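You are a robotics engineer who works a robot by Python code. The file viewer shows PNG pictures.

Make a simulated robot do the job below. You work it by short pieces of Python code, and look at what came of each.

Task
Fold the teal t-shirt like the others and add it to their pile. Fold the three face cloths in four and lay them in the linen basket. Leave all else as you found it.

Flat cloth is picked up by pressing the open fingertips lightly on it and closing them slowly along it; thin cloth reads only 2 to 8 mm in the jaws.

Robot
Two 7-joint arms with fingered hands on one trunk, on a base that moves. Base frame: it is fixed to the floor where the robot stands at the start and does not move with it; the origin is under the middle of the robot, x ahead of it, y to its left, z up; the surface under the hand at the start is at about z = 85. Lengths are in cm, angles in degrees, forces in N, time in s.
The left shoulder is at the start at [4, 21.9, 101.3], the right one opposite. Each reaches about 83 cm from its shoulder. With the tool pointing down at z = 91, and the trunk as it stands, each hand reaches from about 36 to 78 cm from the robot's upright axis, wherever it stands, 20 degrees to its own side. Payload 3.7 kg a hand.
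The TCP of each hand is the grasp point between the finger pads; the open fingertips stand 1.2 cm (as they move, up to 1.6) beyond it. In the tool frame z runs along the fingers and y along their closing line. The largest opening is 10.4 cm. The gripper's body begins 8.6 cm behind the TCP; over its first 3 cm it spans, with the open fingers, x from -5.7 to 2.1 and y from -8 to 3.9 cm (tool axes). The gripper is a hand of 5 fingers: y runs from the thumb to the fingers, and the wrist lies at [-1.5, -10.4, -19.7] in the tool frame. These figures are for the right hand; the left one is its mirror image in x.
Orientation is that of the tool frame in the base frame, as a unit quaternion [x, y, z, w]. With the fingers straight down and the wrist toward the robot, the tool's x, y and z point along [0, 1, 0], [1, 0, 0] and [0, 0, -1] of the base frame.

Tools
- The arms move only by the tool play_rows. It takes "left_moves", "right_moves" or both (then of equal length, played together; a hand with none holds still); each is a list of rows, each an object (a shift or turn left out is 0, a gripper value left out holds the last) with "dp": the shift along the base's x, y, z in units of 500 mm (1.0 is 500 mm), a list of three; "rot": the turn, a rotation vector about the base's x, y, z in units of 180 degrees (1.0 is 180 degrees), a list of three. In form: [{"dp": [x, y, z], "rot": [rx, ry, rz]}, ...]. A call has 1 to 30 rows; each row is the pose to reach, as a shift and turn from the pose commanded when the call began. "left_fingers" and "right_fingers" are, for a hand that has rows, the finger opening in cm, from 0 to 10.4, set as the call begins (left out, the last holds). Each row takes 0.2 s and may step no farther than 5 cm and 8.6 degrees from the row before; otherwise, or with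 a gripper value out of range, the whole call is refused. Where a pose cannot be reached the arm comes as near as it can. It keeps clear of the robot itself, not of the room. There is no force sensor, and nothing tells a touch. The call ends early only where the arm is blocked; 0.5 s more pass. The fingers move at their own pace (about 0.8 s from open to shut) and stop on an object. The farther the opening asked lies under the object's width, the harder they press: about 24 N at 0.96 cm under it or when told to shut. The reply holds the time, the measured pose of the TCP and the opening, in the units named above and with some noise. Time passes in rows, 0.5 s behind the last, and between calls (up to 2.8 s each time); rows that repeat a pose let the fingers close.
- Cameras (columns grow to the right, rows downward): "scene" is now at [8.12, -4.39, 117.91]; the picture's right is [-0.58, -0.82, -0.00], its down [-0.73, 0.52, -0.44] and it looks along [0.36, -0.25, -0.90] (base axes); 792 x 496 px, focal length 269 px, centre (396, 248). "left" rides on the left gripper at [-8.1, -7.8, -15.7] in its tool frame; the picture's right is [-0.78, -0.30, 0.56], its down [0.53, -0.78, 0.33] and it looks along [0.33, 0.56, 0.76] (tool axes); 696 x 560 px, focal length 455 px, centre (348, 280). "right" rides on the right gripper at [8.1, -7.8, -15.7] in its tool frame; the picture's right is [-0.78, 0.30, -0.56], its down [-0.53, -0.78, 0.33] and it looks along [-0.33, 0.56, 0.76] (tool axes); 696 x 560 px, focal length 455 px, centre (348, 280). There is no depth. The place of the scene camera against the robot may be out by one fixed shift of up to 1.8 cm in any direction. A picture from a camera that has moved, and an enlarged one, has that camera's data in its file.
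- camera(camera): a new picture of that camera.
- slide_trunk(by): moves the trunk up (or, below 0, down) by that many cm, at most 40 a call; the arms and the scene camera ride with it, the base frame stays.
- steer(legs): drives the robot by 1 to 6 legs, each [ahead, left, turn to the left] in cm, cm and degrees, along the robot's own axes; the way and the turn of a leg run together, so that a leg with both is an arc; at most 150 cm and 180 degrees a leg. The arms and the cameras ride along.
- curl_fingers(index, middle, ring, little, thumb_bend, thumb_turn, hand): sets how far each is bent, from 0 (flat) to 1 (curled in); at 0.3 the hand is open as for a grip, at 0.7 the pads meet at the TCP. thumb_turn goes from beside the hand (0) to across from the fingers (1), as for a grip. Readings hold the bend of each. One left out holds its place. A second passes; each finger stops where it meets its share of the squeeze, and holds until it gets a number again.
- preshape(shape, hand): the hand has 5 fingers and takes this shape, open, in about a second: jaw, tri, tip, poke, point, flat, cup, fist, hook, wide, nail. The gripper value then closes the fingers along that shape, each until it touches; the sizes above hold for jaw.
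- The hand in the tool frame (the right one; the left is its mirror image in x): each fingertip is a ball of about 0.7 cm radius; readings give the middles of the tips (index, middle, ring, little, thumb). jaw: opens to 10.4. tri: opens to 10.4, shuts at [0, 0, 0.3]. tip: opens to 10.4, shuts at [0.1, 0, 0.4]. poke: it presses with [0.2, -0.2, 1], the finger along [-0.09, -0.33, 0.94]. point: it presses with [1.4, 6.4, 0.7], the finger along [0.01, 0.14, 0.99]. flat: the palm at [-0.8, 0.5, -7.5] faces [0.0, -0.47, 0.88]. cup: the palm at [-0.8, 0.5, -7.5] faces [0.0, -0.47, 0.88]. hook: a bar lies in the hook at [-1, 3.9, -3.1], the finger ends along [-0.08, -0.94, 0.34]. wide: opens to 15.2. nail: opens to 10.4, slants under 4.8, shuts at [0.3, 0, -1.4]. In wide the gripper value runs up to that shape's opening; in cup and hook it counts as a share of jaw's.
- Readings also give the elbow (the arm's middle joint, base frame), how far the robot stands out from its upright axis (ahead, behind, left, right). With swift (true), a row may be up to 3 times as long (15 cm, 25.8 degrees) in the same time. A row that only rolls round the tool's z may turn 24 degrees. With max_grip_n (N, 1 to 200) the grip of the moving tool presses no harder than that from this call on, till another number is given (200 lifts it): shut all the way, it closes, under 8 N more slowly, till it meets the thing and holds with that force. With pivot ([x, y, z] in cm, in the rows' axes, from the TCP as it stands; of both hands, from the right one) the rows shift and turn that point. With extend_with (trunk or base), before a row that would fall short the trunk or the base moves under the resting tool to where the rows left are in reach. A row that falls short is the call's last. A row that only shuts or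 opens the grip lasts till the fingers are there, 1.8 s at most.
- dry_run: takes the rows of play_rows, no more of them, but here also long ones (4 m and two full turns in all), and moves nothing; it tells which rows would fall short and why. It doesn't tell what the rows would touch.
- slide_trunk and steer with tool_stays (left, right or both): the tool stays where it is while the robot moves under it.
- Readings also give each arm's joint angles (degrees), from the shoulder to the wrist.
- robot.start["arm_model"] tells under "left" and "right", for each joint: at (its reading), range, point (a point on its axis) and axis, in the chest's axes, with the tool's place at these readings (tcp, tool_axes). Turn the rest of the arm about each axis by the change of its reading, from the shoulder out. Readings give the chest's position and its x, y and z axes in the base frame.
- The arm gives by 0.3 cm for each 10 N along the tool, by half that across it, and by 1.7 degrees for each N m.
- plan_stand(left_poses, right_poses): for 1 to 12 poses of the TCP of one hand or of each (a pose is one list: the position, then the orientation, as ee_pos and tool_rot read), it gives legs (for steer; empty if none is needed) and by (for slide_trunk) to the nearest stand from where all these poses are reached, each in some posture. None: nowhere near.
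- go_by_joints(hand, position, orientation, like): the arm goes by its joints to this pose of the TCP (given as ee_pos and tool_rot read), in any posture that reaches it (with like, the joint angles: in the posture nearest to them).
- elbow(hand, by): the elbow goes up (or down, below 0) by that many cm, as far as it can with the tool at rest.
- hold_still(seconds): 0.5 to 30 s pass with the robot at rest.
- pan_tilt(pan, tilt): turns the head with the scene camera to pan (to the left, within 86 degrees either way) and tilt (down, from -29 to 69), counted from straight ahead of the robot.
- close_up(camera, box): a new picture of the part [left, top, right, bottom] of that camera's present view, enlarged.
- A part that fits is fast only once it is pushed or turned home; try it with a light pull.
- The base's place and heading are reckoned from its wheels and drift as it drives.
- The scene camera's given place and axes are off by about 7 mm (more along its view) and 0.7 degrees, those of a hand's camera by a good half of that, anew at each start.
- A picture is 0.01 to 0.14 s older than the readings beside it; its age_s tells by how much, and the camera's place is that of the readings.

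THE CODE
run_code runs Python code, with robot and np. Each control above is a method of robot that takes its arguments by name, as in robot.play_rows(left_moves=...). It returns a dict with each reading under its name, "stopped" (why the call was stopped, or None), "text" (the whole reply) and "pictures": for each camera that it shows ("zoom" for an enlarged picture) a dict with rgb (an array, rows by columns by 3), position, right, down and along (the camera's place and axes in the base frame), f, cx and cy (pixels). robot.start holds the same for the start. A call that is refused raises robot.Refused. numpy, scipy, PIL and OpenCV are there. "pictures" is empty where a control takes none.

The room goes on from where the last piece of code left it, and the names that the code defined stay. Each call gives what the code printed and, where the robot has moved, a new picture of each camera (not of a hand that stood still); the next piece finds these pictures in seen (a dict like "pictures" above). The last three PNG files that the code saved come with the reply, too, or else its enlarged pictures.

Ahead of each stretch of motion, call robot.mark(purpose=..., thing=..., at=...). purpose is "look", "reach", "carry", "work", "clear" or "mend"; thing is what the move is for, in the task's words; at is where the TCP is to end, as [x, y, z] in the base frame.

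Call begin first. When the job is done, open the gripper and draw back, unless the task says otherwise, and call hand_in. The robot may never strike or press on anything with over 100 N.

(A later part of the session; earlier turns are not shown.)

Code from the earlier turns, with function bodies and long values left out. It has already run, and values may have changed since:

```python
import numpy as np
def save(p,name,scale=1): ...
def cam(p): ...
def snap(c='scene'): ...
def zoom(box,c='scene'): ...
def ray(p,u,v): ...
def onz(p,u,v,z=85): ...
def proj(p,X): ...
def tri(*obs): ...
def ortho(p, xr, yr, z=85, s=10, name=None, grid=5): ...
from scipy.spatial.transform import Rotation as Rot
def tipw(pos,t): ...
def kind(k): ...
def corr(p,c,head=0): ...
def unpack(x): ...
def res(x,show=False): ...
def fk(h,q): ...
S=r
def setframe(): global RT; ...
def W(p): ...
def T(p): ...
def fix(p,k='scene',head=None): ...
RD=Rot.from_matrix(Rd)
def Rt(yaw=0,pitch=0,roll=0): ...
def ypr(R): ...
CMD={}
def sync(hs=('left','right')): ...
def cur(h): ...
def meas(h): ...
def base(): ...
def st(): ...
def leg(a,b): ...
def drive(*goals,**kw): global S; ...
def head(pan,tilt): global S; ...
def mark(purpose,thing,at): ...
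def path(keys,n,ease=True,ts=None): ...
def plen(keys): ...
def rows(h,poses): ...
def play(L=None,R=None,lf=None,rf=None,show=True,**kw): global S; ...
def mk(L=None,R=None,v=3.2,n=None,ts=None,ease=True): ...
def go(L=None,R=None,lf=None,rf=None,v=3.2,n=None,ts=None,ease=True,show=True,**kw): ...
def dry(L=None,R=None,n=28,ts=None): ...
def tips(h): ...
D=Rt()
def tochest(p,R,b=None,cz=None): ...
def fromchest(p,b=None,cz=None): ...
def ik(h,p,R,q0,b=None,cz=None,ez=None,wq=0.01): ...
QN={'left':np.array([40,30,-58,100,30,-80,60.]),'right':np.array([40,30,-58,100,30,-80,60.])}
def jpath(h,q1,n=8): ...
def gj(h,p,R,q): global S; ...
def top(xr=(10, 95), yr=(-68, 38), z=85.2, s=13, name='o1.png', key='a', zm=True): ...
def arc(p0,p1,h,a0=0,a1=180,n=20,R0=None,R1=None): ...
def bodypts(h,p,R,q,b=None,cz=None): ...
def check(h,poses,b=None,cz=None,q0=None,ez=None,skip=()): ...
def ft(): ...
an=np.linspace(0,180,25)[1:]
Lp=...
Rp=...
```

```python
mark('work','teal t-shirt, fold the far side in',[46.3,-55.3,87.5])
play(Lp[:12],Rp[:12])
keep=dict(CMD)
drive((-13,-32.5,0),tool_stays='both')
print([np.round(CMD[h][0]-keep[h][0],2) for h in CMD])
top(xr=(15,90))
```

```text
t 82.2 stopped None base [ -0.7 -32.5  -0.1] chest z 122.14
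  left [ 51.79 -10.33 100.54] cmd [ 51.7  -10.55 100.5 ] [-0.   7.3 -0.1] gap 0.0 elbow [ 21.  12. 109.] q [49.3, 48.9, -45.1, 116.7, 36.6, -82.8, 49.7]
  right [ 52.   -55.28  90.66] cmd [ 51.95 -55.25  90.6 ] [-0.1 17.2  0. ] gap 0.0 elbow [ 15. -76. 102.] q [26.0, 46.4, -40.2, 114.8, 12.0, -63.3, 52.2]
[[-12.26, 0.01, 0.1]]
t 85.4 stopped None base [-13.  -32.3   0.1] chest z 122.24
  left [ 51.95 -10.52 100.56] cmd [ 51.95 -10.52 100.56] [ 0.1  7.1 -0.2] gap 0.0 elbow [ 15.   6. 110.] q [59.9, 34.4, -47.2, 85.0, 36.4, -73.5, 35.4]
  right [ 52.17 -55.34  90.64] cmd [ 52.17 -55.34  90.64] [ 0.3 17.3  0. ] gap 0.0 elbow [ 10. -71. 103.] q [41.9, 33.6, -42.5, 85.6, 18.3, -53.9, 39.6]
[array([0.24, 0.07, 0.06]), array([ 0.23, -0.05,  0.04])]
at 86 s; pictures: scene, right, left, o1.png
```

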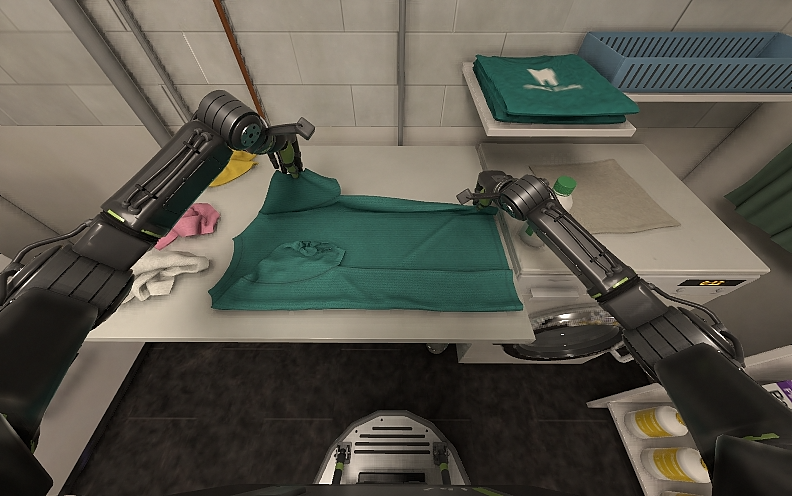

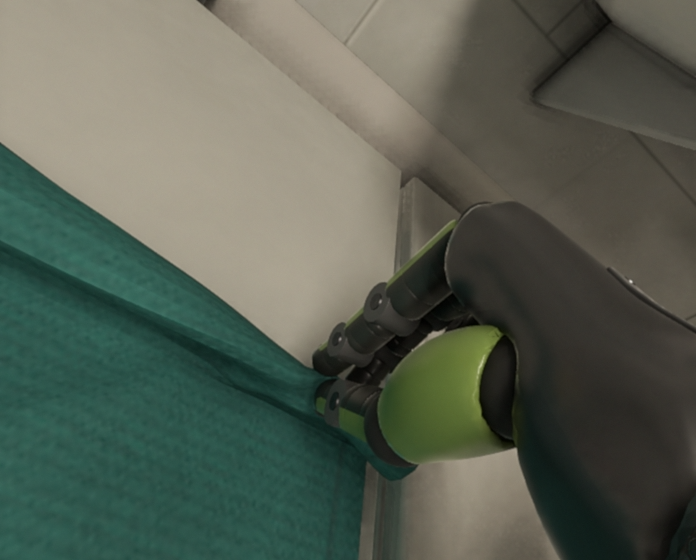

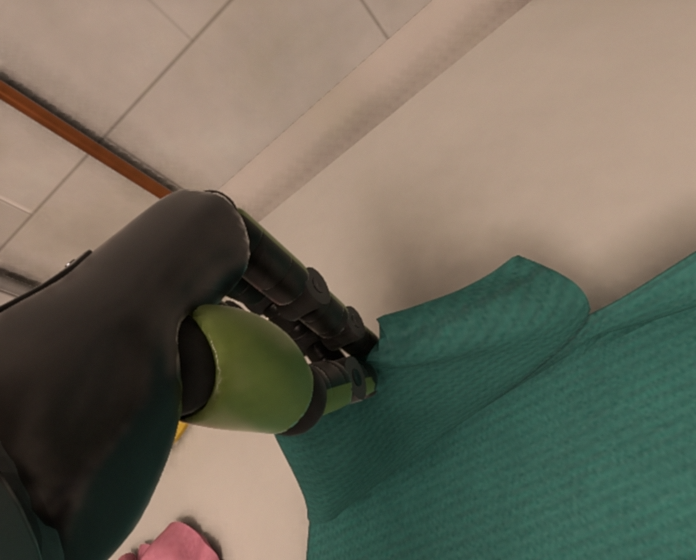

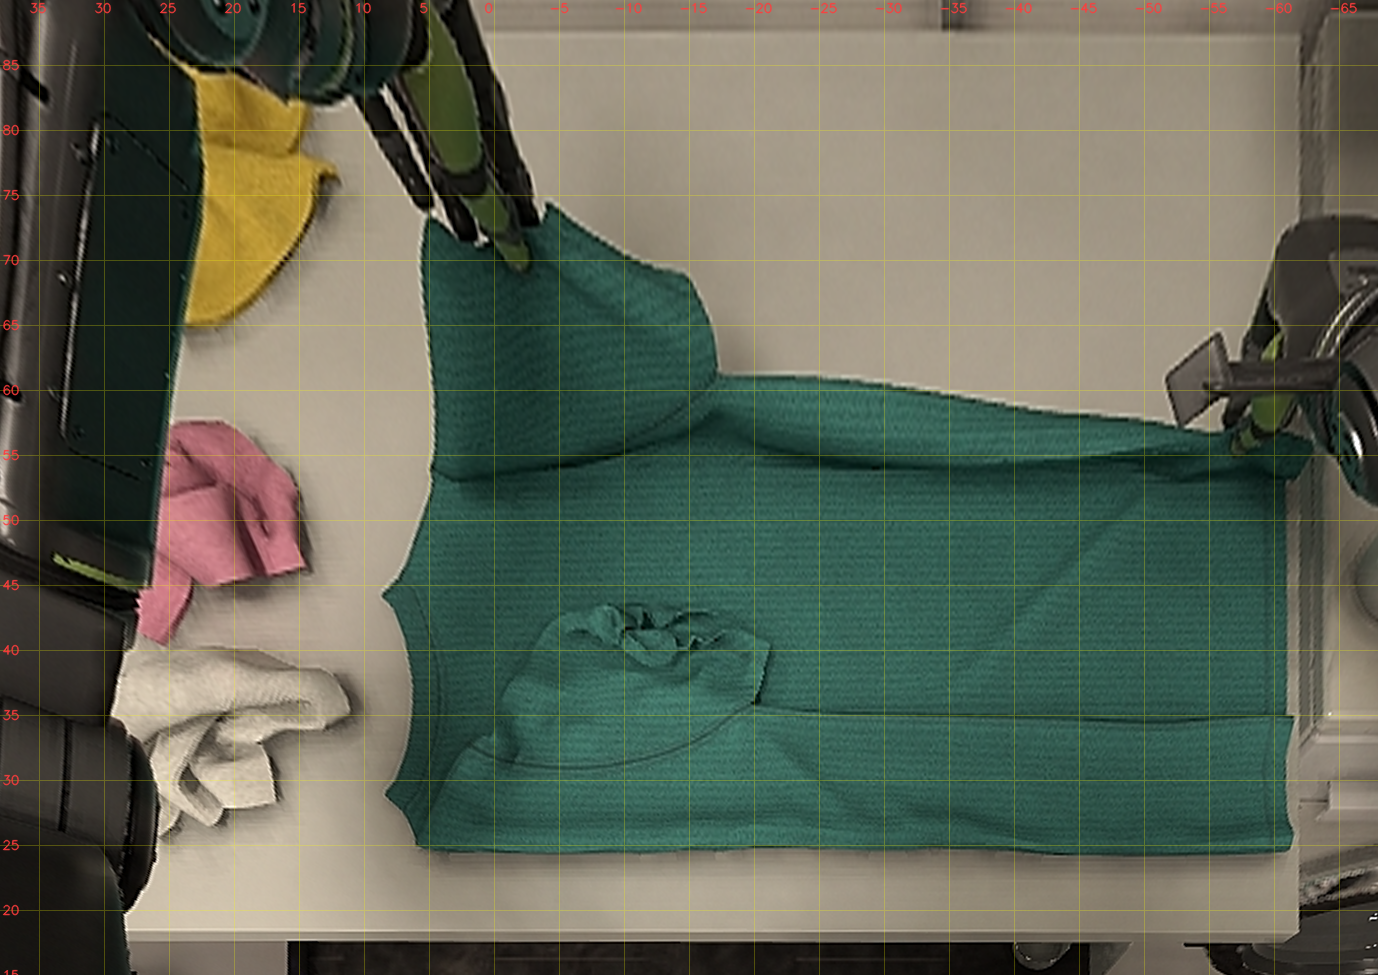

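```python
Lp=[(p,Rt(0,np.interp(a,[0,90,180],[0,7.2,35]))) for (p,_),a in zip(arc((68.2,-10.5,86.1),(35.2,-10.6,88.2),13.5,n=24),an)]
Rp=[(p,Rt(0,np.interp(a,[0,45,90,180],[0,11,17.3,35]))) for (p,_),a in zip(arc((57.6,-55.2,86.1),(46.3,-55.3,87.6),3.8,n=24),an)]
play(Lp[12:23],Rp[12:23])
top(xr=(15,75))
```

```text
t 89.0 stopped None base [-12.9 -32.3   0.1] chest z 122.07
  left [ 35.31 -10.58  89.98] cmd [ 35.34 -10.6   89.95] [-0.  32.5 -0.2] gap 0.0 elbow [ -3.  14. 103.] q [12.7, 52.4, -45.5, 123.9, -20.8, -56.0, 75.5]
  right [ 46.26 -55.23  88.17] cmd [ 46.35 -55.3   88.09] [-0.  33.3  0.1] gap 0.0 elbow [  2. -72.  98.] q [19.1, 35.7, -34.4, 100.1, -12.3, -41.5, 56.7]
at 90 s; pictures: scene, right, left, o1.png
```

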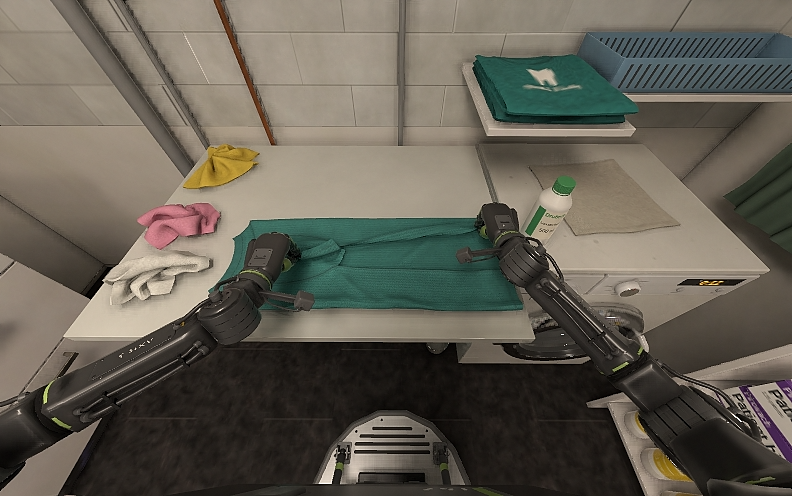

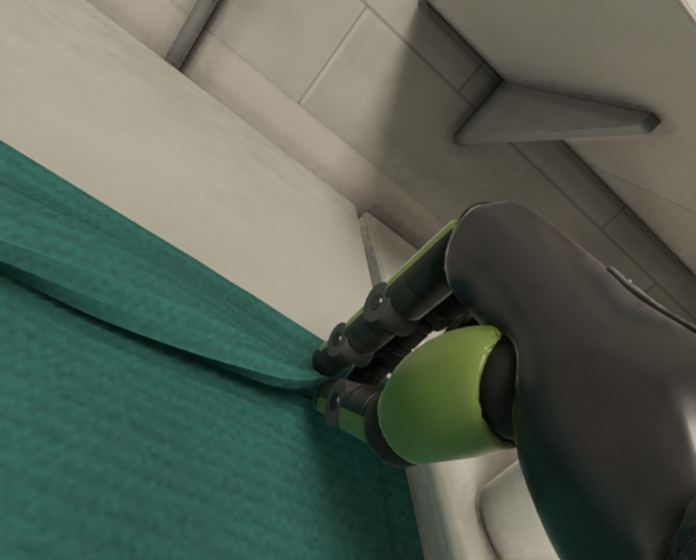

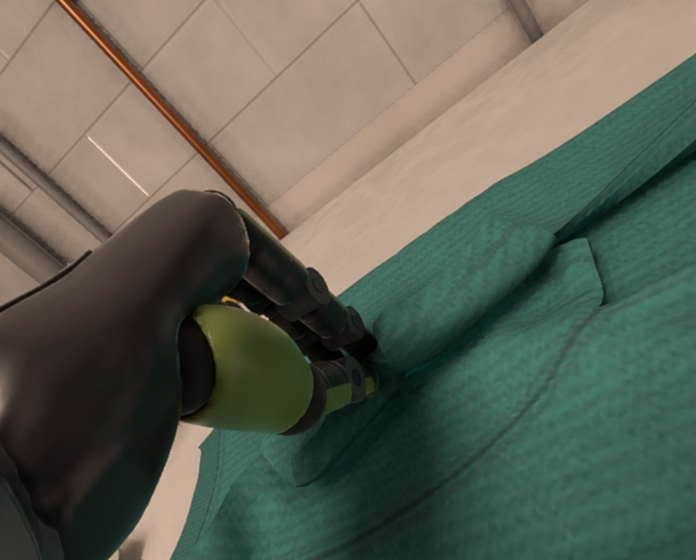

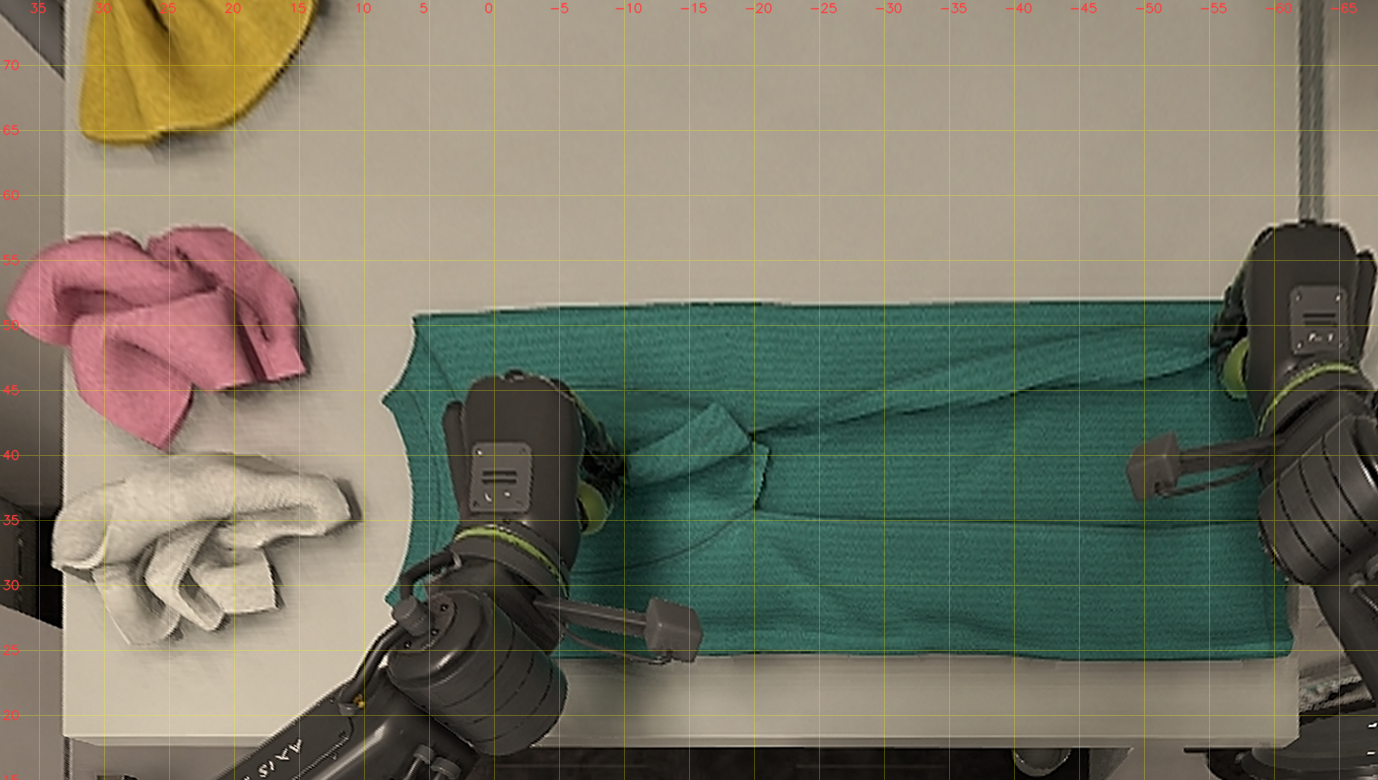

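```python
mark('clear','teal t-shirt',[40,-55.3,89])
go(L=[((35.0,-10.8,88.7),Rt(0,34))],R=[((46.1,-55.3,88.0),Rt(0,34))],n=2,show=False)
go(L=[(34.7,-10.8,88.7)],R=[(45.8,-55.3,88.0)],n=2,lf=3,rf=3)
save(zoom([220,200,400,310]),'z1.png',1.6)
```

```text
t 91.3 stopped None base [-12.9 -32.3   0.1] chest z 122.24
  left [ 34.78 -10.68  88.83] cmd [ 34.7 -10.8  88.7] [ 0.  34.1 -0.2] gap 2.36 elbow [ -4.  13. 102.] q [10.3, 51.9, -46.5, 122.5, -27.0, -54.5, 79.3]
  right [ 45.82 -55.11  87.88] cmd [ 45.8 -55.3  88. ] [-0.1 33.8  0.1] gap 2.45 elbow [  1. -72.  98.] q [17.8, 35.4, -33.9, 100.7, -13.8, -41.2, 57.4]
at 92 s; pictures: scene, right, left, z1.png
```

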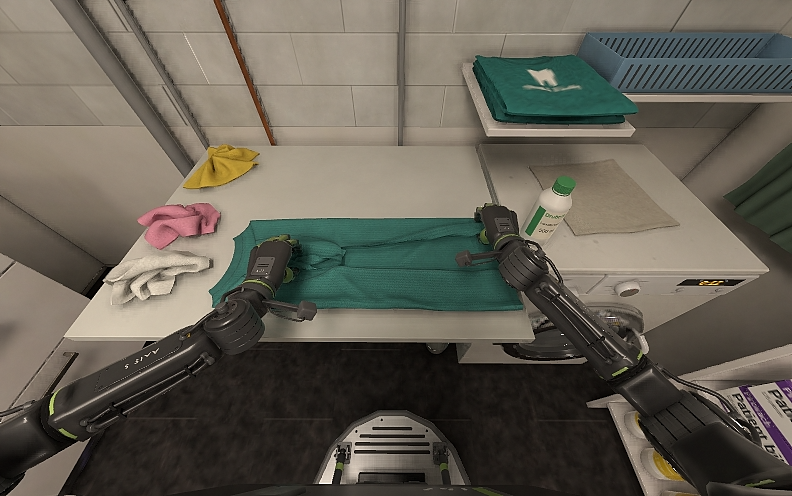

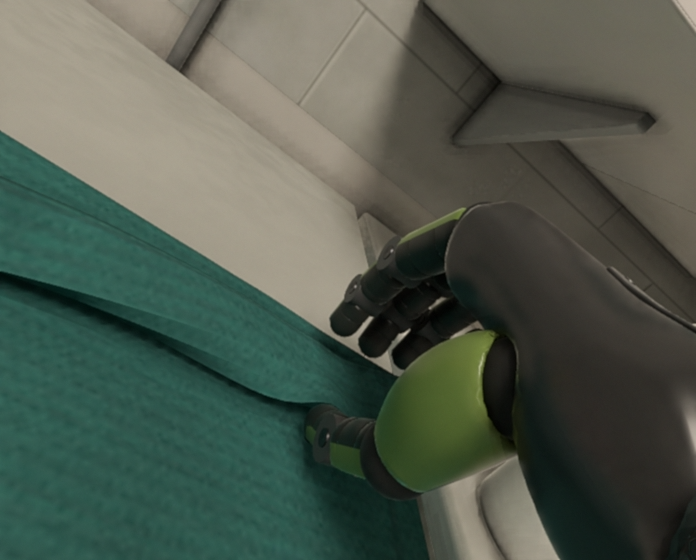

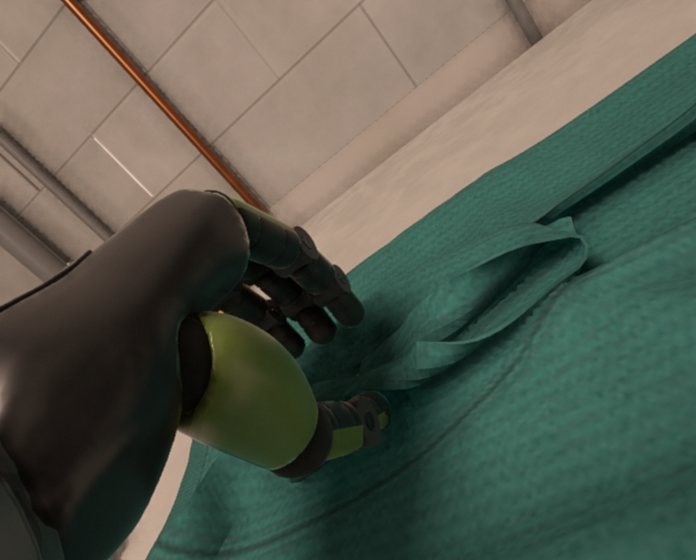

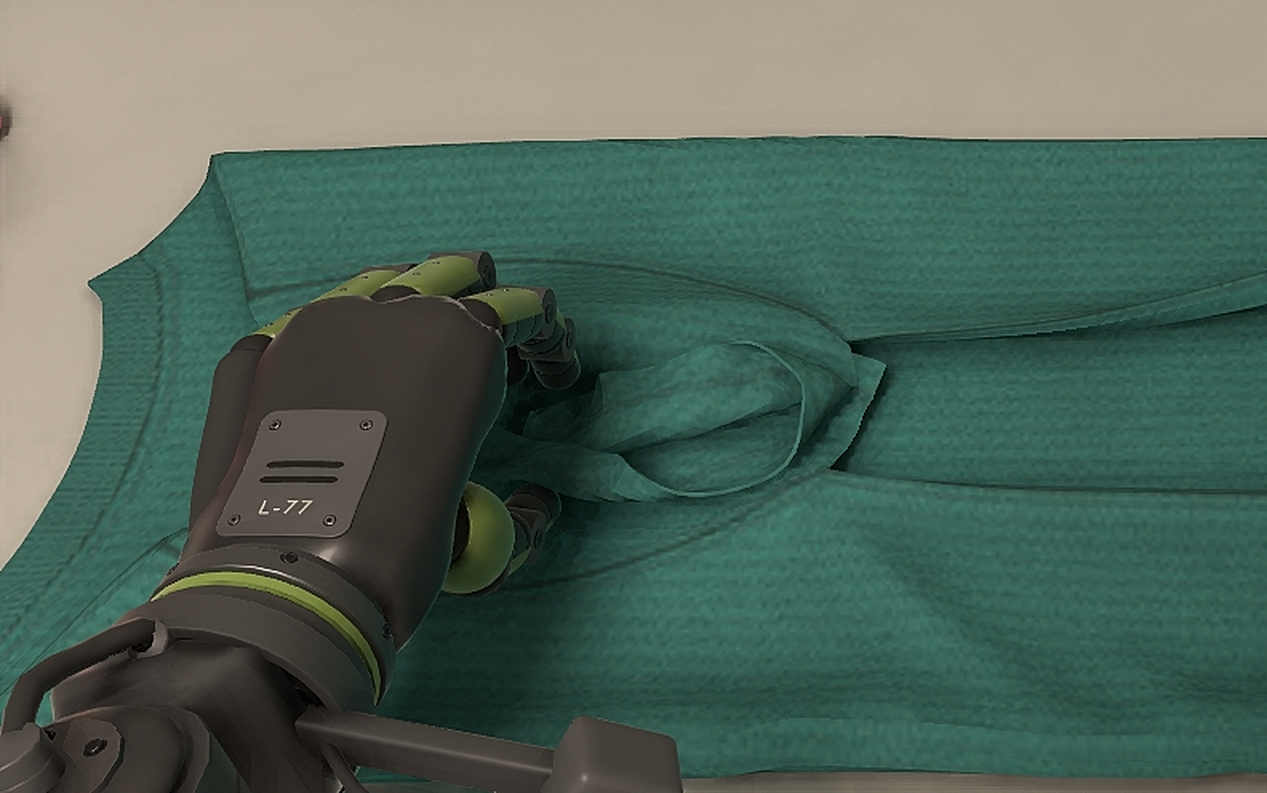

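```python
go(L=[((33.5,-12.5,88.4),Rt(0,22)),((28.5,-13,88.2),Rt(0,10)),((26.5,-11,93),Rt(0,4))],R=[((43,-55.3,87.9),Rt(0,25)),((38.5,-55,88.0),Rt(0,16)),((35,-53,93),Rt(0,6))],v=2.4)
top(xr=(15,75))
```

```text
t 95.0 stopped None base [-12.9 -32.3   0.1] chest z 122.1
  left [ 26.57 -10.79  93.02] cmd [ 26.5 -11.   93. ] [0.1 3.7 0. ] gap 2.99 elbow [  0.  16. 107.] q [25.7, 58.6, -43.5, 138.7, 24.8, -83.0, 62.2]
  right [ 34.94 -52.92  93.1 ] cmd [ 35. -53.  93.] [-0.   6.1  0.1] gap 3.03 elbow [  5. -76. 102.] q [29.3, 44.1, -37.6, 122.9, 23.1, -82.7, 48.9]
at 95 s; pictures: scene, right, left, o1.png
```

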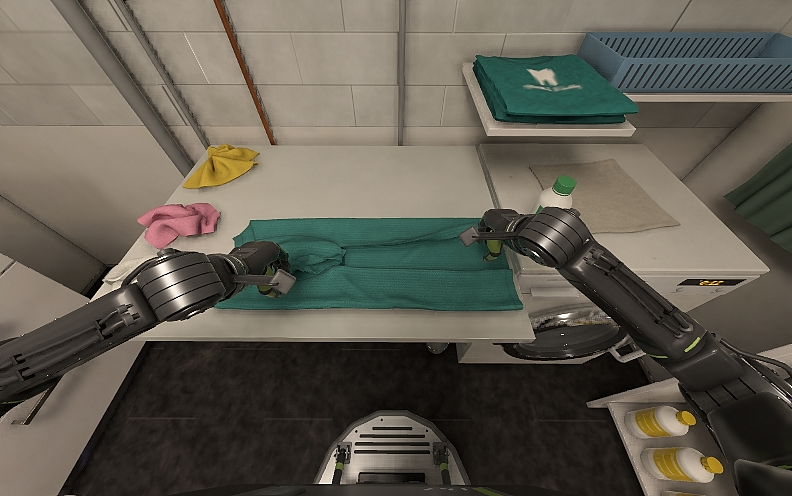

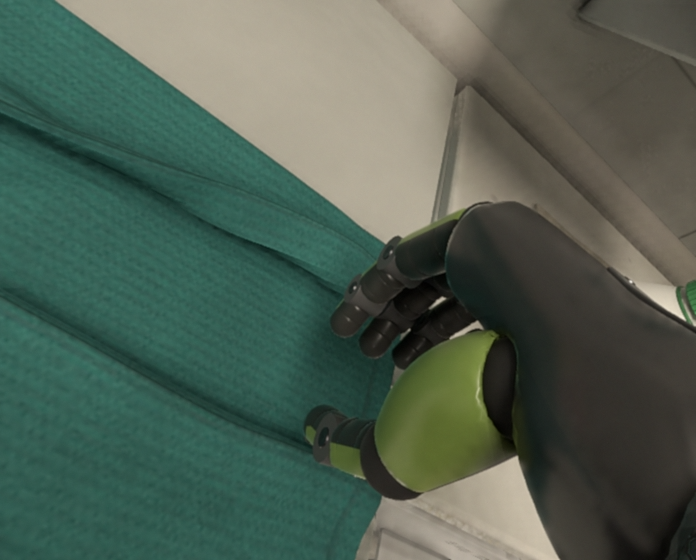

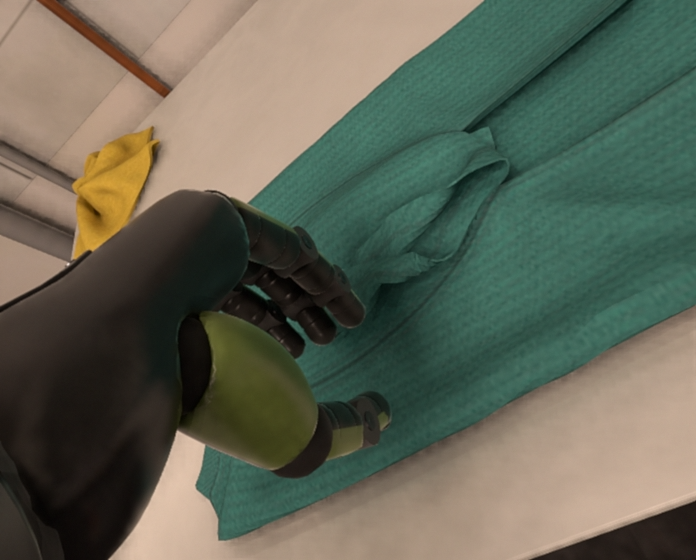

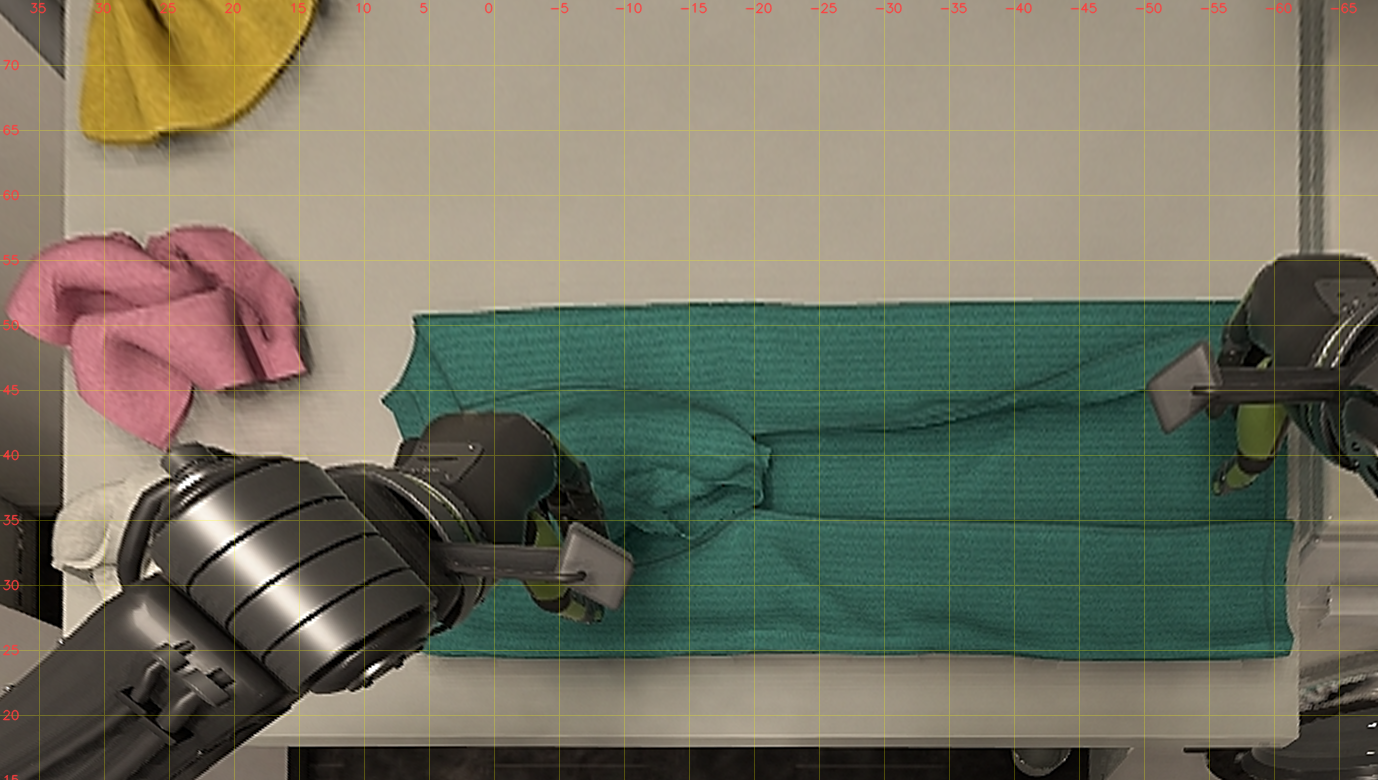

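```python
save(zoom([380,205,500,275]),'z1.png',1.6)
ortho(fix(snap('right'),'right'),(28,58),(-66,-22),z=86,s=25,name='o2.png')
```

```text
at 95 s; pictures: z1.png, o2.png
```

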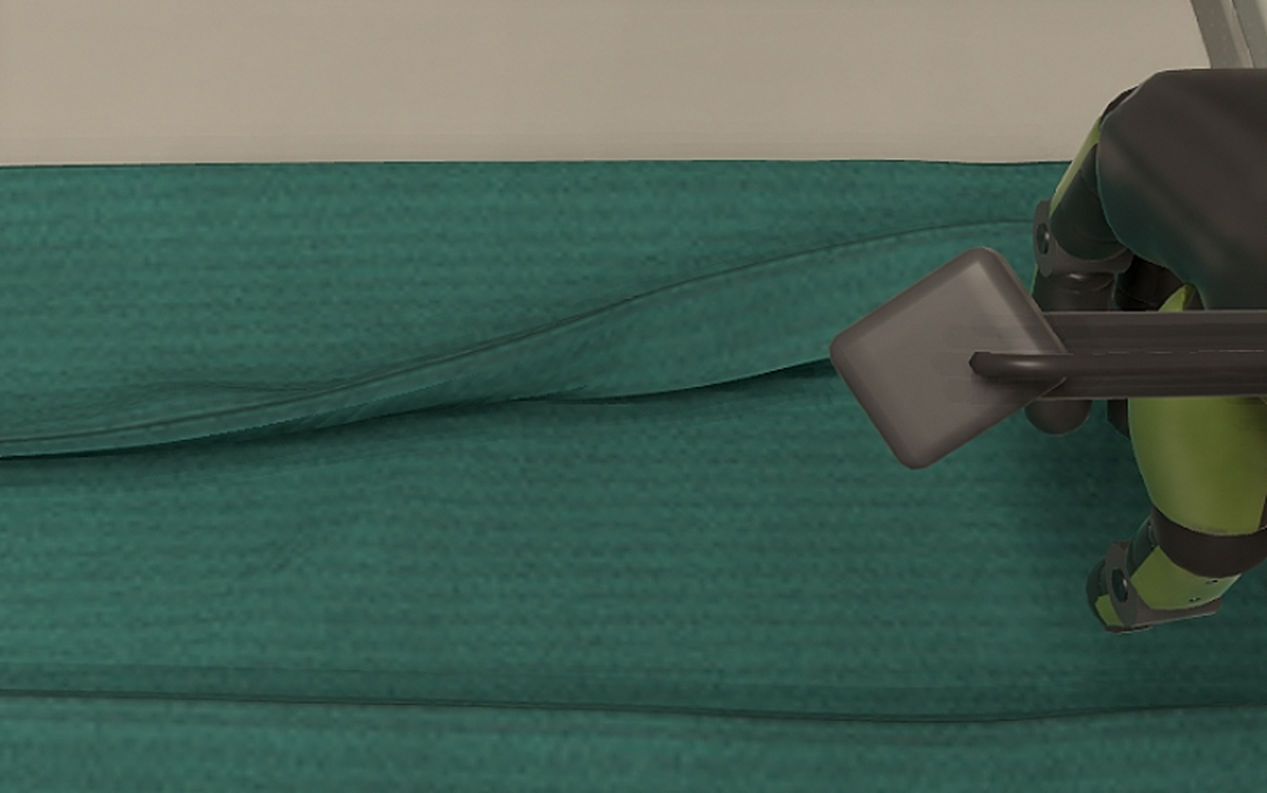

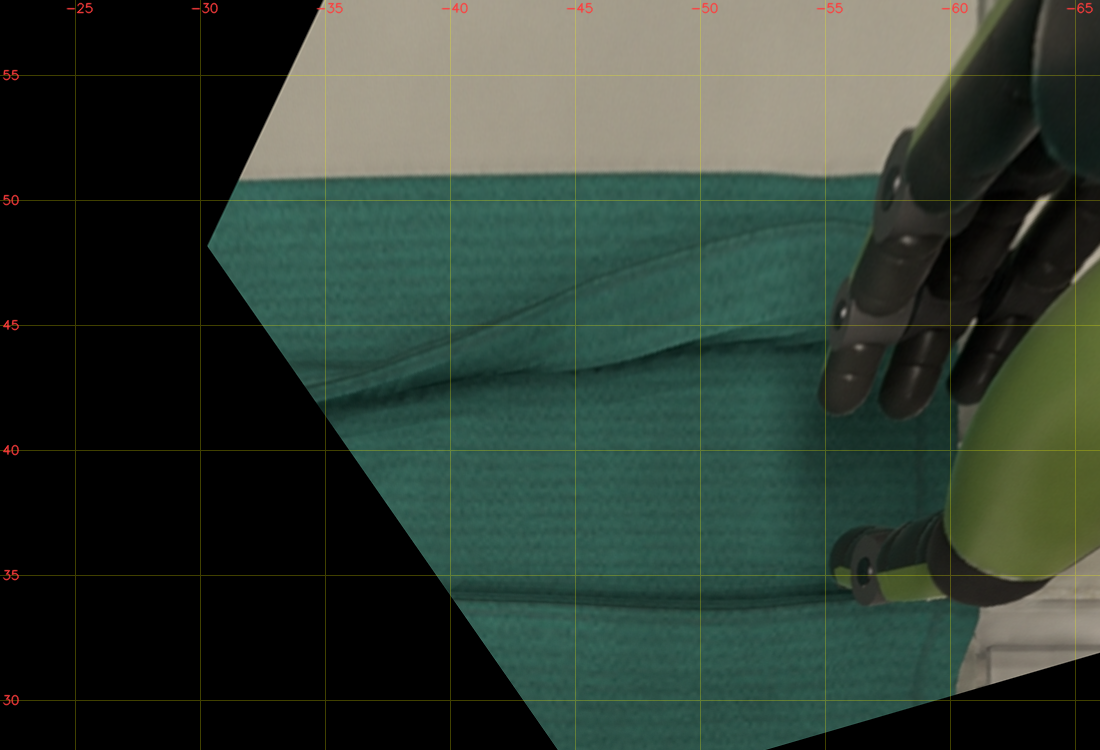

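```python
mark('mend','teal t-shirt, doubled edge of the far flap',[38,-51,88.2])
Rm=Rt(0,-12)
go(R=[((43.5,-49,91),Rt(0,-9)),((44.6,-49,88.15),Rm)],rf=7,show=False)
go(R=[(42,-49.5,87.95),(38.0,-51,88.1),((36,-50,92),Rt(0,-5))],v=1.5)
ortho(fix(snap('right'),'right'),(28,58),(-66,-22),z=86,s=25,name='o2.png')
top(xr=(15,75))
```

```text
t 98.7 stopped None base [-12.9 -32.3   0.1] chest z 122.39
  left [ 26.58 -10.81  92.98] cmd [ 26.5 -11.   93. ] [0.1 3.7 0. ] gap 2.99 elbow [  1.  16. 107.] q [25.5, 58.5, -43.7, 138.5, 24.4, -82.8, 62.3]
  right [ 35.92 -50.11  92.03] cmd [ 36. -50.  92.] [-0.1 -5.1 -0.2] gap 6.91 elbow [  9. -72. 102.] q [37.2, 35.4, -40.5, 112.9, 29.8, -92.1, 45.5]
at 99 s; pictures: scene, right, o2.png, o1.png
```

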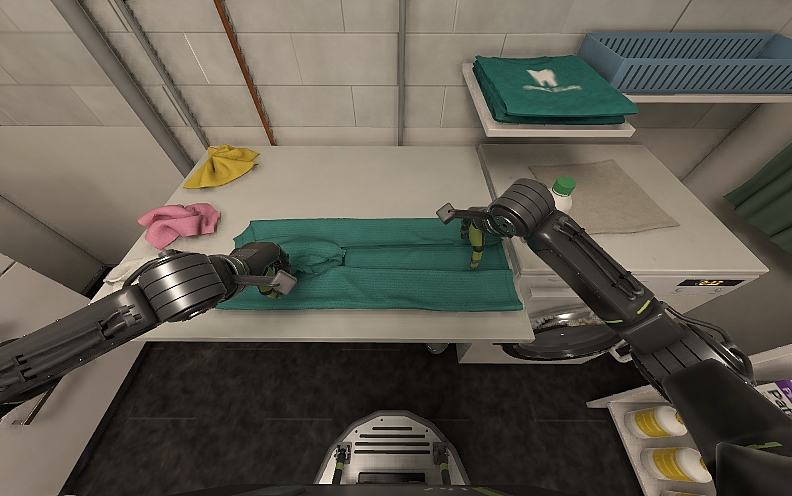

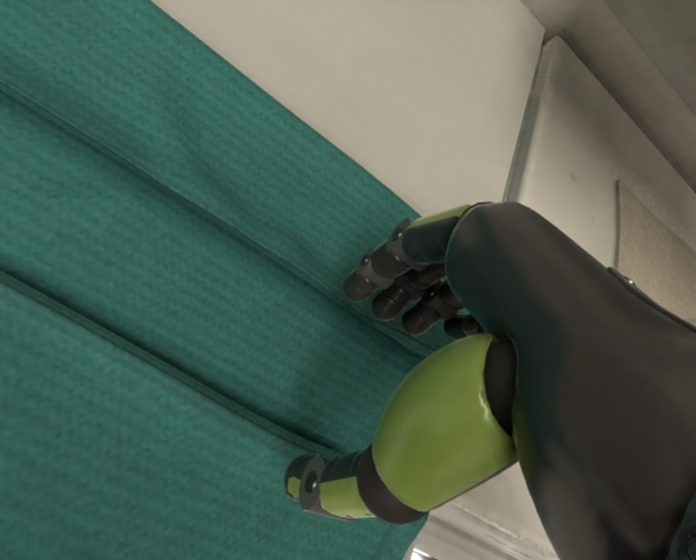

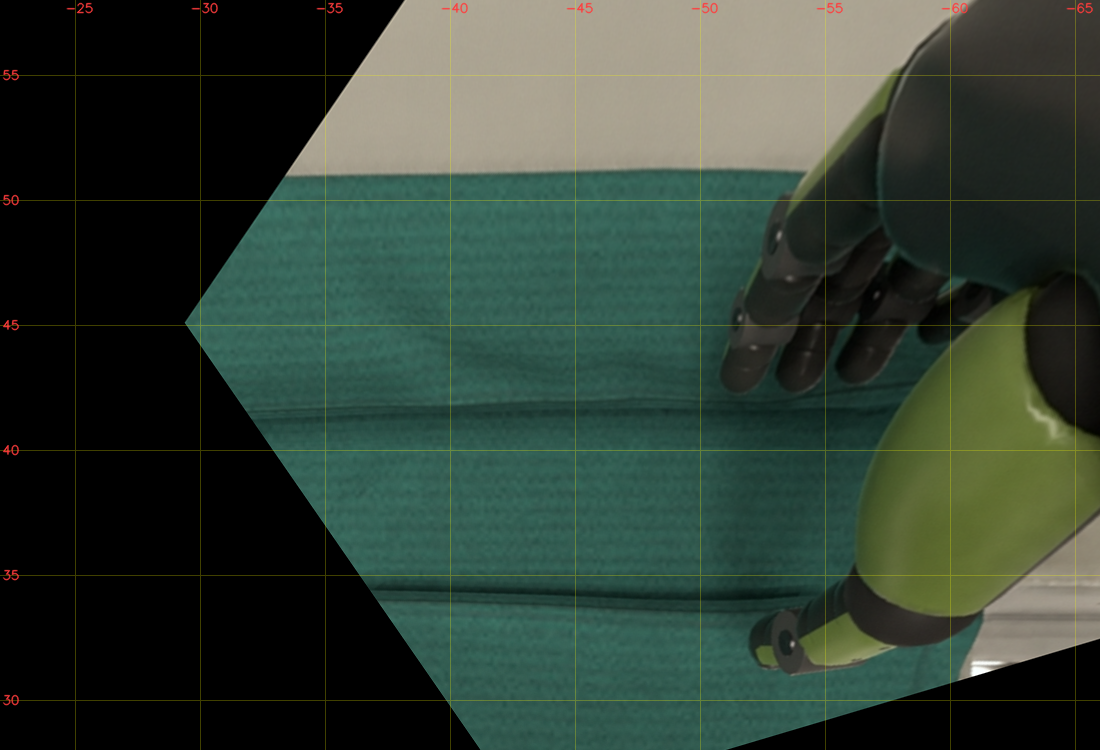

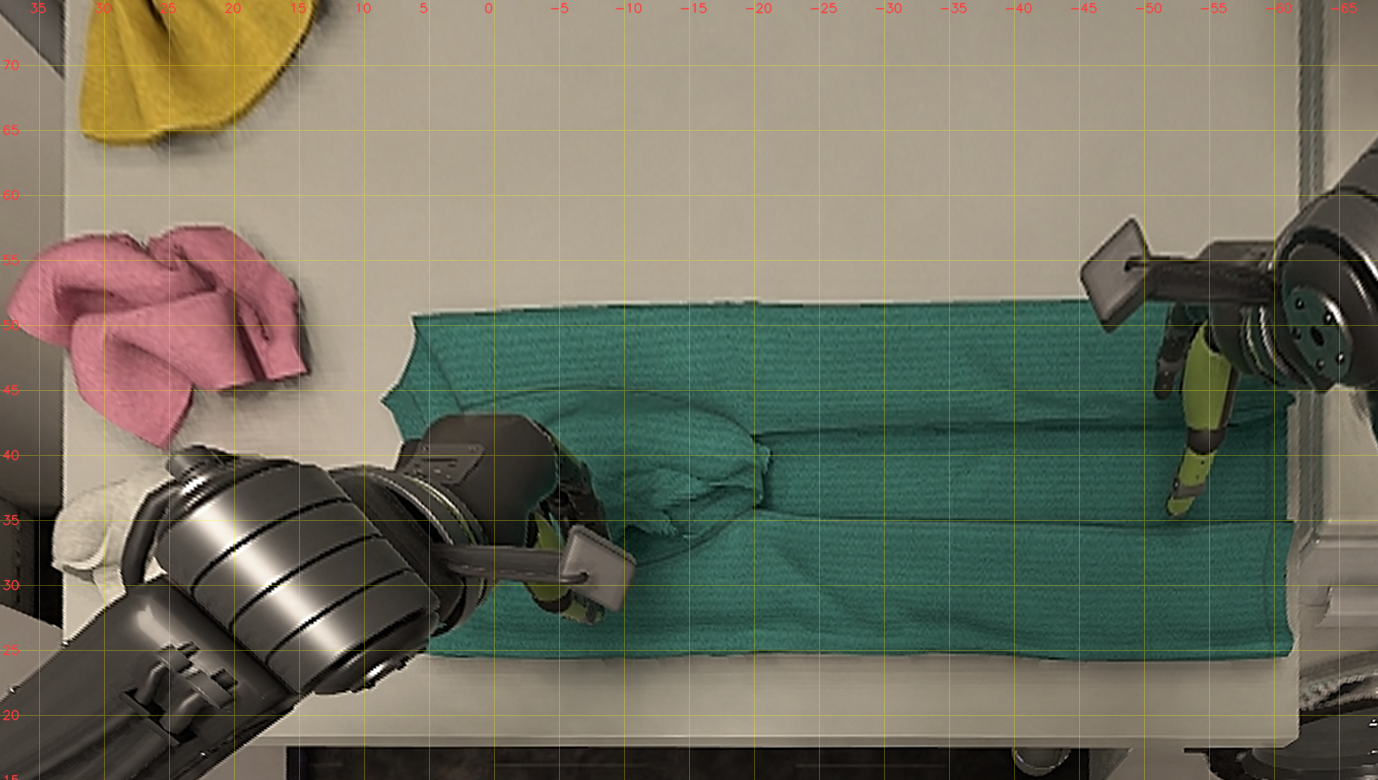

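```python
YL,YR=-100,-80
b=np.array([-5,-16,-52])
qL=check('left',[((48.5,-54,92),Rt(YL,5)),((48.5,-57.5,86.2),Rt(YL)),((48.5,-54,95),Rt(YL,5)),((48.5,-42,110),Rt(YL,10))],b)
qR=check('right',[((26.5,-54,92),Rt(YR,5)),((26.5,-57.5,86.2),Rt(YR)),((26.5,-54,95),Rt(YR,5)),((26.5,-42,110),Rt(YR,10))],b)
b=np.array([-5,24,-52])
qL=check('left',[((48.5,-12,108),Rt(YL,10)),((48.5,-2,96),Rt(YL,15)),((48.5,3,88),Rt(YL,30)),((48.5,-24,87),Rt(YL,0))],b,q0=qL)
qR=check('right',[((26.5,-12,108),Rt(YR,10)),((26.5,-2,96),Rt(YR,15)),((26.5,3,88),Rt(YR,30)),((26.5,-24,87),Rt(YR,0))],b,q0=qR)
```

```text
left [ 48.5 -54.   92. ] [-100.    5.    0.] q [52, 27, -34, 65, 66, -67, -35] err 0.0 lim 48 el [40, -16, 106] (np.float64(3.2), 'palm', 'shelf')
left [ 48.5 -57.5  86.2] [-100.   -0.    0.] q [57, 16, -38, 43, 64, -62, -43] err 0.0 lim 39 el [37, -22, 107] (np.float64(1.3), 'wrist', 'shelf')
left [ 48.5 -54.   95. ] [-100.    5.    0.] q [54, 27, -34, 67, 66, -70, -32] err 0.0 lim 45 el [40, -16, 107] (np.float64(0.5), 'palm', 'shelf')
left [ 48.5 -42.  110. ] [-100.   10.    0.] q [52, 47, -21, 94, 81, -84, -20] err 0.0 lim 31 el [44, -6, 110] (np.float64(8.7), 'fing', 'pile')
right [ 26.5 -54.   92. ] [-80.   5.   0.] q [45, -1, -60, 92, -5, -112, 79] err 0.0 lim 3 el [-4, -49, 101] (np.float64(13.8), 'fing', 'washer')
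right [ 26.5 -57.5  86.2] [-80.  -0.   0.] q [43, 1, -57, 83, -1, -100, 78] err 0.0 lim 15 el [-5, -50, 100] (np.float64(7.6), 'fing', 'washer')
right [ 26.5 -54.   95. ] [-80.   5.   0.] q [44, -4, -54, 94, -10, -115, 72] err 0.0 lim 0 el [-3, -48, 101] (np.float64(14.4), 'fing', 'bottle')
right [ 26.5 -42.  110. ] [-80.  10.   0.] q [29, -23, -51, 110, -47, -115, 48] err 8.56 lim 0 el [0, -36, 98] (np.float64(16.3), 'elbow', 'table')
left [ 48.5 -12.  108. ] [-100.   10.    0.] q [62, 33, -30, 77, 72, -80, -24] err 0.0 lim 35 el [43, 25, 111] (np.float64(20.0), 'elbow', 'table')
left [48.5 -2.  96. ] [-100.   15.    0.] q [30, 47, -19, 93, 81, -64, -34] err 0.0 lim 51 el [41, 38, 104] (np.float64(13.9), 'elbow', 'table')
left [48.5  3.  88. ] [-100.   30.    0.] q [6, 42, -2, 89, 99, -54, -66] err 0.0 lim 55 el [34, 44, 99] (np.float64(6.3), 'thumbbase', 'table')
left [ 48.5 -24.   87. ] [-100.   -0.    0.] q [73, 2, -41, 8, 72, -53, -58] err 1.45 lim 6 el [33, 10, 114] (np.float64(9.3), 'thumbbase', 'table')
right [ 26.5 -12.  108. ] [-80.  10.   0.] q [39, -23, -37, 101, -42, -115, 42] err 2.81 lim 0 el [3, 0, 101] (np.float64(16.4), 'elbow', 'table')
right [26.5 -2.  96. ] [-80.  15.  -0.] q [22, -23, -59, 96, -50, -115, 62] err 0.0 lim 0 el [-2, 7, 96] (np.float64(16.4), 'fore', 'table')
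right [26.5  3.  88. ] [-80.  30.   0.] q [15, -21, -75, 80, -61, -110, 83] err 0.0 lim 2 el [-4, 9, 95] (np.float64(6.3), 'thumbbase', 'table')
right [ 26.5 -24.   87. ] [-80.  -0.   0.] q [38, -4, -36, 76, -14, -92, 60] err 0.0 lim 19 el [-4, -7, 99] (np.float64(9.3), 'thumbbase', 'table')
at 99 s; pictures: none, as the robot has not moved
```

```python
def best(h,p,R,b,cz=None,ezs=(98,104,110,116,122,128)):
    out=[]
    for ez in ezs:
        q,e,el,m=ik(h,p,R,QN[h],b,cz,ez)
        out.append('%d:%d%s'%(el[2],m,'!' if e>0.3 else ''))
    return ' '.join(out)
for hd,w0 in((-52,-16),(-40,-22),(-62,-12)):
  for YR in(-80,-65):
    b=np.array([-5,w0,hd]);print(hd,YR)
    for p,pt in(((26.5,-57.5,86.2),0),((26.5,-47,103),10),((26.5,-44,110),25)): print('  ',p,best('right',p,Rt(YR,pt),b))
    b=np.array([-5,w0+42,hd])
    for p,pt in(((26.5,-2,96),25),((26.5,3,88),32)): print('  ',p,best('right',p,Rt(YR,pt),b))
```

```text
-52 -80
   (26.5, -57.5, 86.2) 98:15 103:16 109:22 115:29 121:23 127:4
   (26.5, -47, 103) 122:0 122:0 122:0 122:0 122:0 127:8
   (26.5, -44, 110) 133:0 133:0 133:0 133:0 133:0 133:0
   (26.5, -2, 96) 96:0 96:0 96:0 96:0 96:0 96:0
   (26.5, 3, 88) 95:0 95:0 95:0 95:0 95:0 95:0
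-52 -65
   (26.5, -57.5, 86.2) 98:22 103:25 109:30 115:34 121:23 127:6
   (26.5, -47, 103) 116:0 116:0 116:0 116:0 121:6 127:16
   (26.5, -44, 110) 129:0 130:0 130:0 130:0 130:0 130:0
   (26.5, -2, 96) 98:0 98:0 98:0 98:0 98:0 98:0
   (26.5, 3, 88) 97:0 97:0 97:0 97:0 97:0 98:0
-40 -80
   (26.5, -57.5, 86.2) 98:2 103:5 109:11 115:20 121:24 127:8
   (26.5, -47, 103) 127:0 127:0 127:0 127:0 127:0 127:0
   (26.5, -44, 110) 96:0! 96:0! 96:0! 96:0! 96:0! 96:0!
   (26.5, -2, 96) 94:0 94:0 94:0 94:0 94:0 94:0
   (26.5, 3, 88) 94:0 94:0 94:0 94:0 94:0 94:0
-40 -65
   (26.5, -57.5, 86.2) 98:10 103:13 109:19 115:27 121:23 127:8
   (26.5, -47, 103) 124:0 124:0 124:0 124:0 124:0 127:5
   (26.5, -44, 110) 96:0! 135:0 135:0 135:0 135:0 135:0
   (26.5, -2, 96) 93:0 93:0 93:0 93:0 93:0 93:0
   (26.5, 3, 88) 93:0 93:0 93:0 93:0 93:0 93:0
-62 -80
   (26.5, -57.5, 86.2) 99:2 104:17 109:20 115:18 121:12 126:0
   (26.5, -47, 103) 116:0 116:0 116:0 116:0 121:7 127:12
   (26.5, -44, 110) 128:0 128:0 128:0 129:0 129:0 129:0
   (26.5, -2, 96) 98:3 100:0 100:0 100:0 100:0 100:0
   (26.5, 3, 88) 98:3 99:0 100:0 100:0 100:0 100:0
-62 -65
   (26.5, -57.5, 86.2) 98:9 103:22 109:25 115:23 121:18 127:0
   (26.5, -47, 103) 100:0 104:1 109:3 115:8 121:16 127:18
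   (26.5, -44, 110) 121:0 121:0 121:0 121:0 121:0 127:7
   (26.5, -2, 96) 98:12 103:6 109:5 115:8 121:9 127:2
   (26.5, 3, 88) 98:11 103:5 109:4 113:0 113:0 113:0
at 99 s; pictures: none, as the robot has not moved
```

```python
def Rq(yaw,tilt,ax=-90):
    # hand turned by yaw, then leaned (fingers toward direction ax) by tilt
    return Rot.from_euler('z',ax,degrees=True)*Rot.from_euler('y',-tilt,degrees=True)*Rot.from_euler('z',yaw-ax,degrees=True)*RD
EZ=(102,110,118)
for hd,u0,w0 in((-55,-6,-17),(-45,-9,-24)):
  for YR in(-55,-40):
    b=np.array([u0,w0,hd]);print(hd,YR)
    for p,pt in(((26.5,-57.5,86.2),0),((26.5,-50,98),10),((26.5,-44,108),25)): print('  ',p,best('right',p,Rq(YR,pt),b,ezs=EZ),'|',best('left',np.array(p)+[22,0,0],Rq(-85,pt),b,ezs=EZ))
    b=np.array([u0,w0+46,hd])
    for p,pt in(((26.5,-2,96),25),((26.5,3,88),30)): print('  ',p,best('right',p,Rq(YR,pt),b,ezs=EZ),'|',best('left',np.array(p)+[22,0,0],Rq(-85,pt),b,ezs=EZ))
```

```text
-55 -55
   (26.5, -57.5, 86.2) 102:30 109:33 117:30 | 102:39 109:55 117:38
   (26.5, -50, 98) 102:4 109:7 117:16 | 102:39 109:52 117:52
   (26.5, -44, 108) 126:0 126:0 126:0 | 102:36 109:36 117:36
   (26.5, -2, 96) 102:2 109:1 117:7 | 102:46 109:46 117:46
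   (26.5, 3, 88) 101:2 109:3 116:0 | 102:33 110:50 117:37
-55 -40
   (26.5, -57.5, 86.2) 102:33 109:38 117:34 | 102:39 109:55 117:38
   (26.5, -50, 98) 102:11 109:16 117:25 | 102:39 109:52 117:52
   (26.5, -44, 108) 120:0 120:0 120:0 | 102:36 109:36 117:36
   (26.5, -2, 96) 102:9 109:9 117:15 | 102:46 109:46 117:46
   (26.5, 3, 88) 101:10 109:10 117:3 | 102:33 110:50 117:37
-45 -55
   (26.5, -57.5, 86.2) 101:21 109:28 117:31 | 102:33 109:50 117:36
   (26.5, -50, 98) 112:0 112:0 117:6 | 102:36 109:57 117:57
   (26.5, -44, 108) 130:0 130:0 130:0 | 102:34 109:44 117:44
   (26.5, -2, 96) 118:0 118:0 118:0 | 102:53 109:53 117:43
   (26.5, 3, 88) 98:0 98:0 112:0! | 102:48 110:58 117:32
-45 -40
   (26.5, -57.5, 86.2) 101:30 109:38 117:34 | 102:33 109:50 117:36
   (26.5, -50, 98) 102:2 109:6 117:15 | 102:36 109:57 117:57
   (26.5, -44, 108) 126:0 126:0 126:0 | 102:34 109:44 117:44
   (26.5, -2, 96) 110:0 110:0 117:6 | 102:53 109:53 117:43
   (26.5, 3, 88) 101:1 109:2 116:0 | 102:48 110:58 117:32
at 99 s; pictures: none, as the robot has not moved
```

```python
for hd,u0,w0 in((-60,-4,-17),(-55,-8,-20)):
  for YR in(-55,-45):
    b=np.array([u0,w0,hd]);print(hd,YR)
    for p,pt in(((26.5,-57.5,86.2),0),((26.5,-52,94),15),((26.5,-44,101),35)): print('  ',p,best('right',p,Rt(YR,pt),b,ezs=EZ),'|',best('left',np.array(p)+[22,0,0],Rt(-85,pt*.6),b,ezs=EZ))
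    b=np.array([u0,w0+46,hd])
    for p,pt in(((26.5,2,98),35),((26.5,3,88),35)): print('  ',p,best('right',p,Rt(YR,pt),b,ezs=EZ),'|',best('left',np.array(p)+[22,0,0],Rt(-85,pt),b,ezs=EZ))
```

```text
-60 -55
   (26.5, -57.5, 86.2) 102:28 109:31 117:27 | 102:50 109:64 117:40
   (26.5, -52, 94) 101:18 109:20 117:26 | 102:48 109:49 117:49
   (26.5, -44, 101) 101:3 106:0 107:0 | 102:30 110:30 118:30
   (26.5, 2, 98) 101:5 109:0 117:2 | 101:31 110:31 117:31
   (26.5, 3, 88) 101:10 109:6 116:0 | 102:40 109:42 117:42
-60 -45
   (26.5, -57.5, 86.2) 102:30 109:34 117:30 | 102:50 109:64 117:40
   (26.5, -52, 94) 101:26 109:29 117:31 | 102:48 109:49 117:49
   (26.5, -44, 101) 101:13 109:8 117:9 | 102:30 110:30 118:30
   (26.5, 2, 98) 101:15 109:10 117:10 | 101:31 110:31 117:31
   (26.5, 3, 88) 101:20 109:14 117:3 | 102:40 109:42 117:42
-55 -55
   (26.5, -57.5, 86.2) 102:25 109:28 117:24 | 102:45 109:60 117:39
   (26.5, -52, 94) 102:15 109:17 117:22 | 102:46 109:57 117:57
   (26.5, -44, 101) 102:1 103:0 103:0 | 102:39 109:39 117:39
   (26.5, 2, 98) 101:3 105:0 106:0 | 102:27 110:30 118:40
   (26.5, 3, 88) 101:8 109:4 113:0 | 102:51 110:51 117:37
-55 -45
   (26.5, -57.5, 86.2) 102:28 109:31 117:28 | 102:45 109:60 117:39
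   (26.5, -52, 94) 102:23 109:25 117:27 | 102:46 109:57 117:57
   (26.5, -44, 101) 101:10 109:5 117:6 | 102:39 109:39 117:39
   (26.5, 2, 98) 101:12 109:7 117:8 | 102:27 110:30 118:40
   (26.5, 3, 88) 101:16 109:10 117:0 | 102:51 110:51 117:37
at 99 s; pictures: none, as the robot has not moved
```

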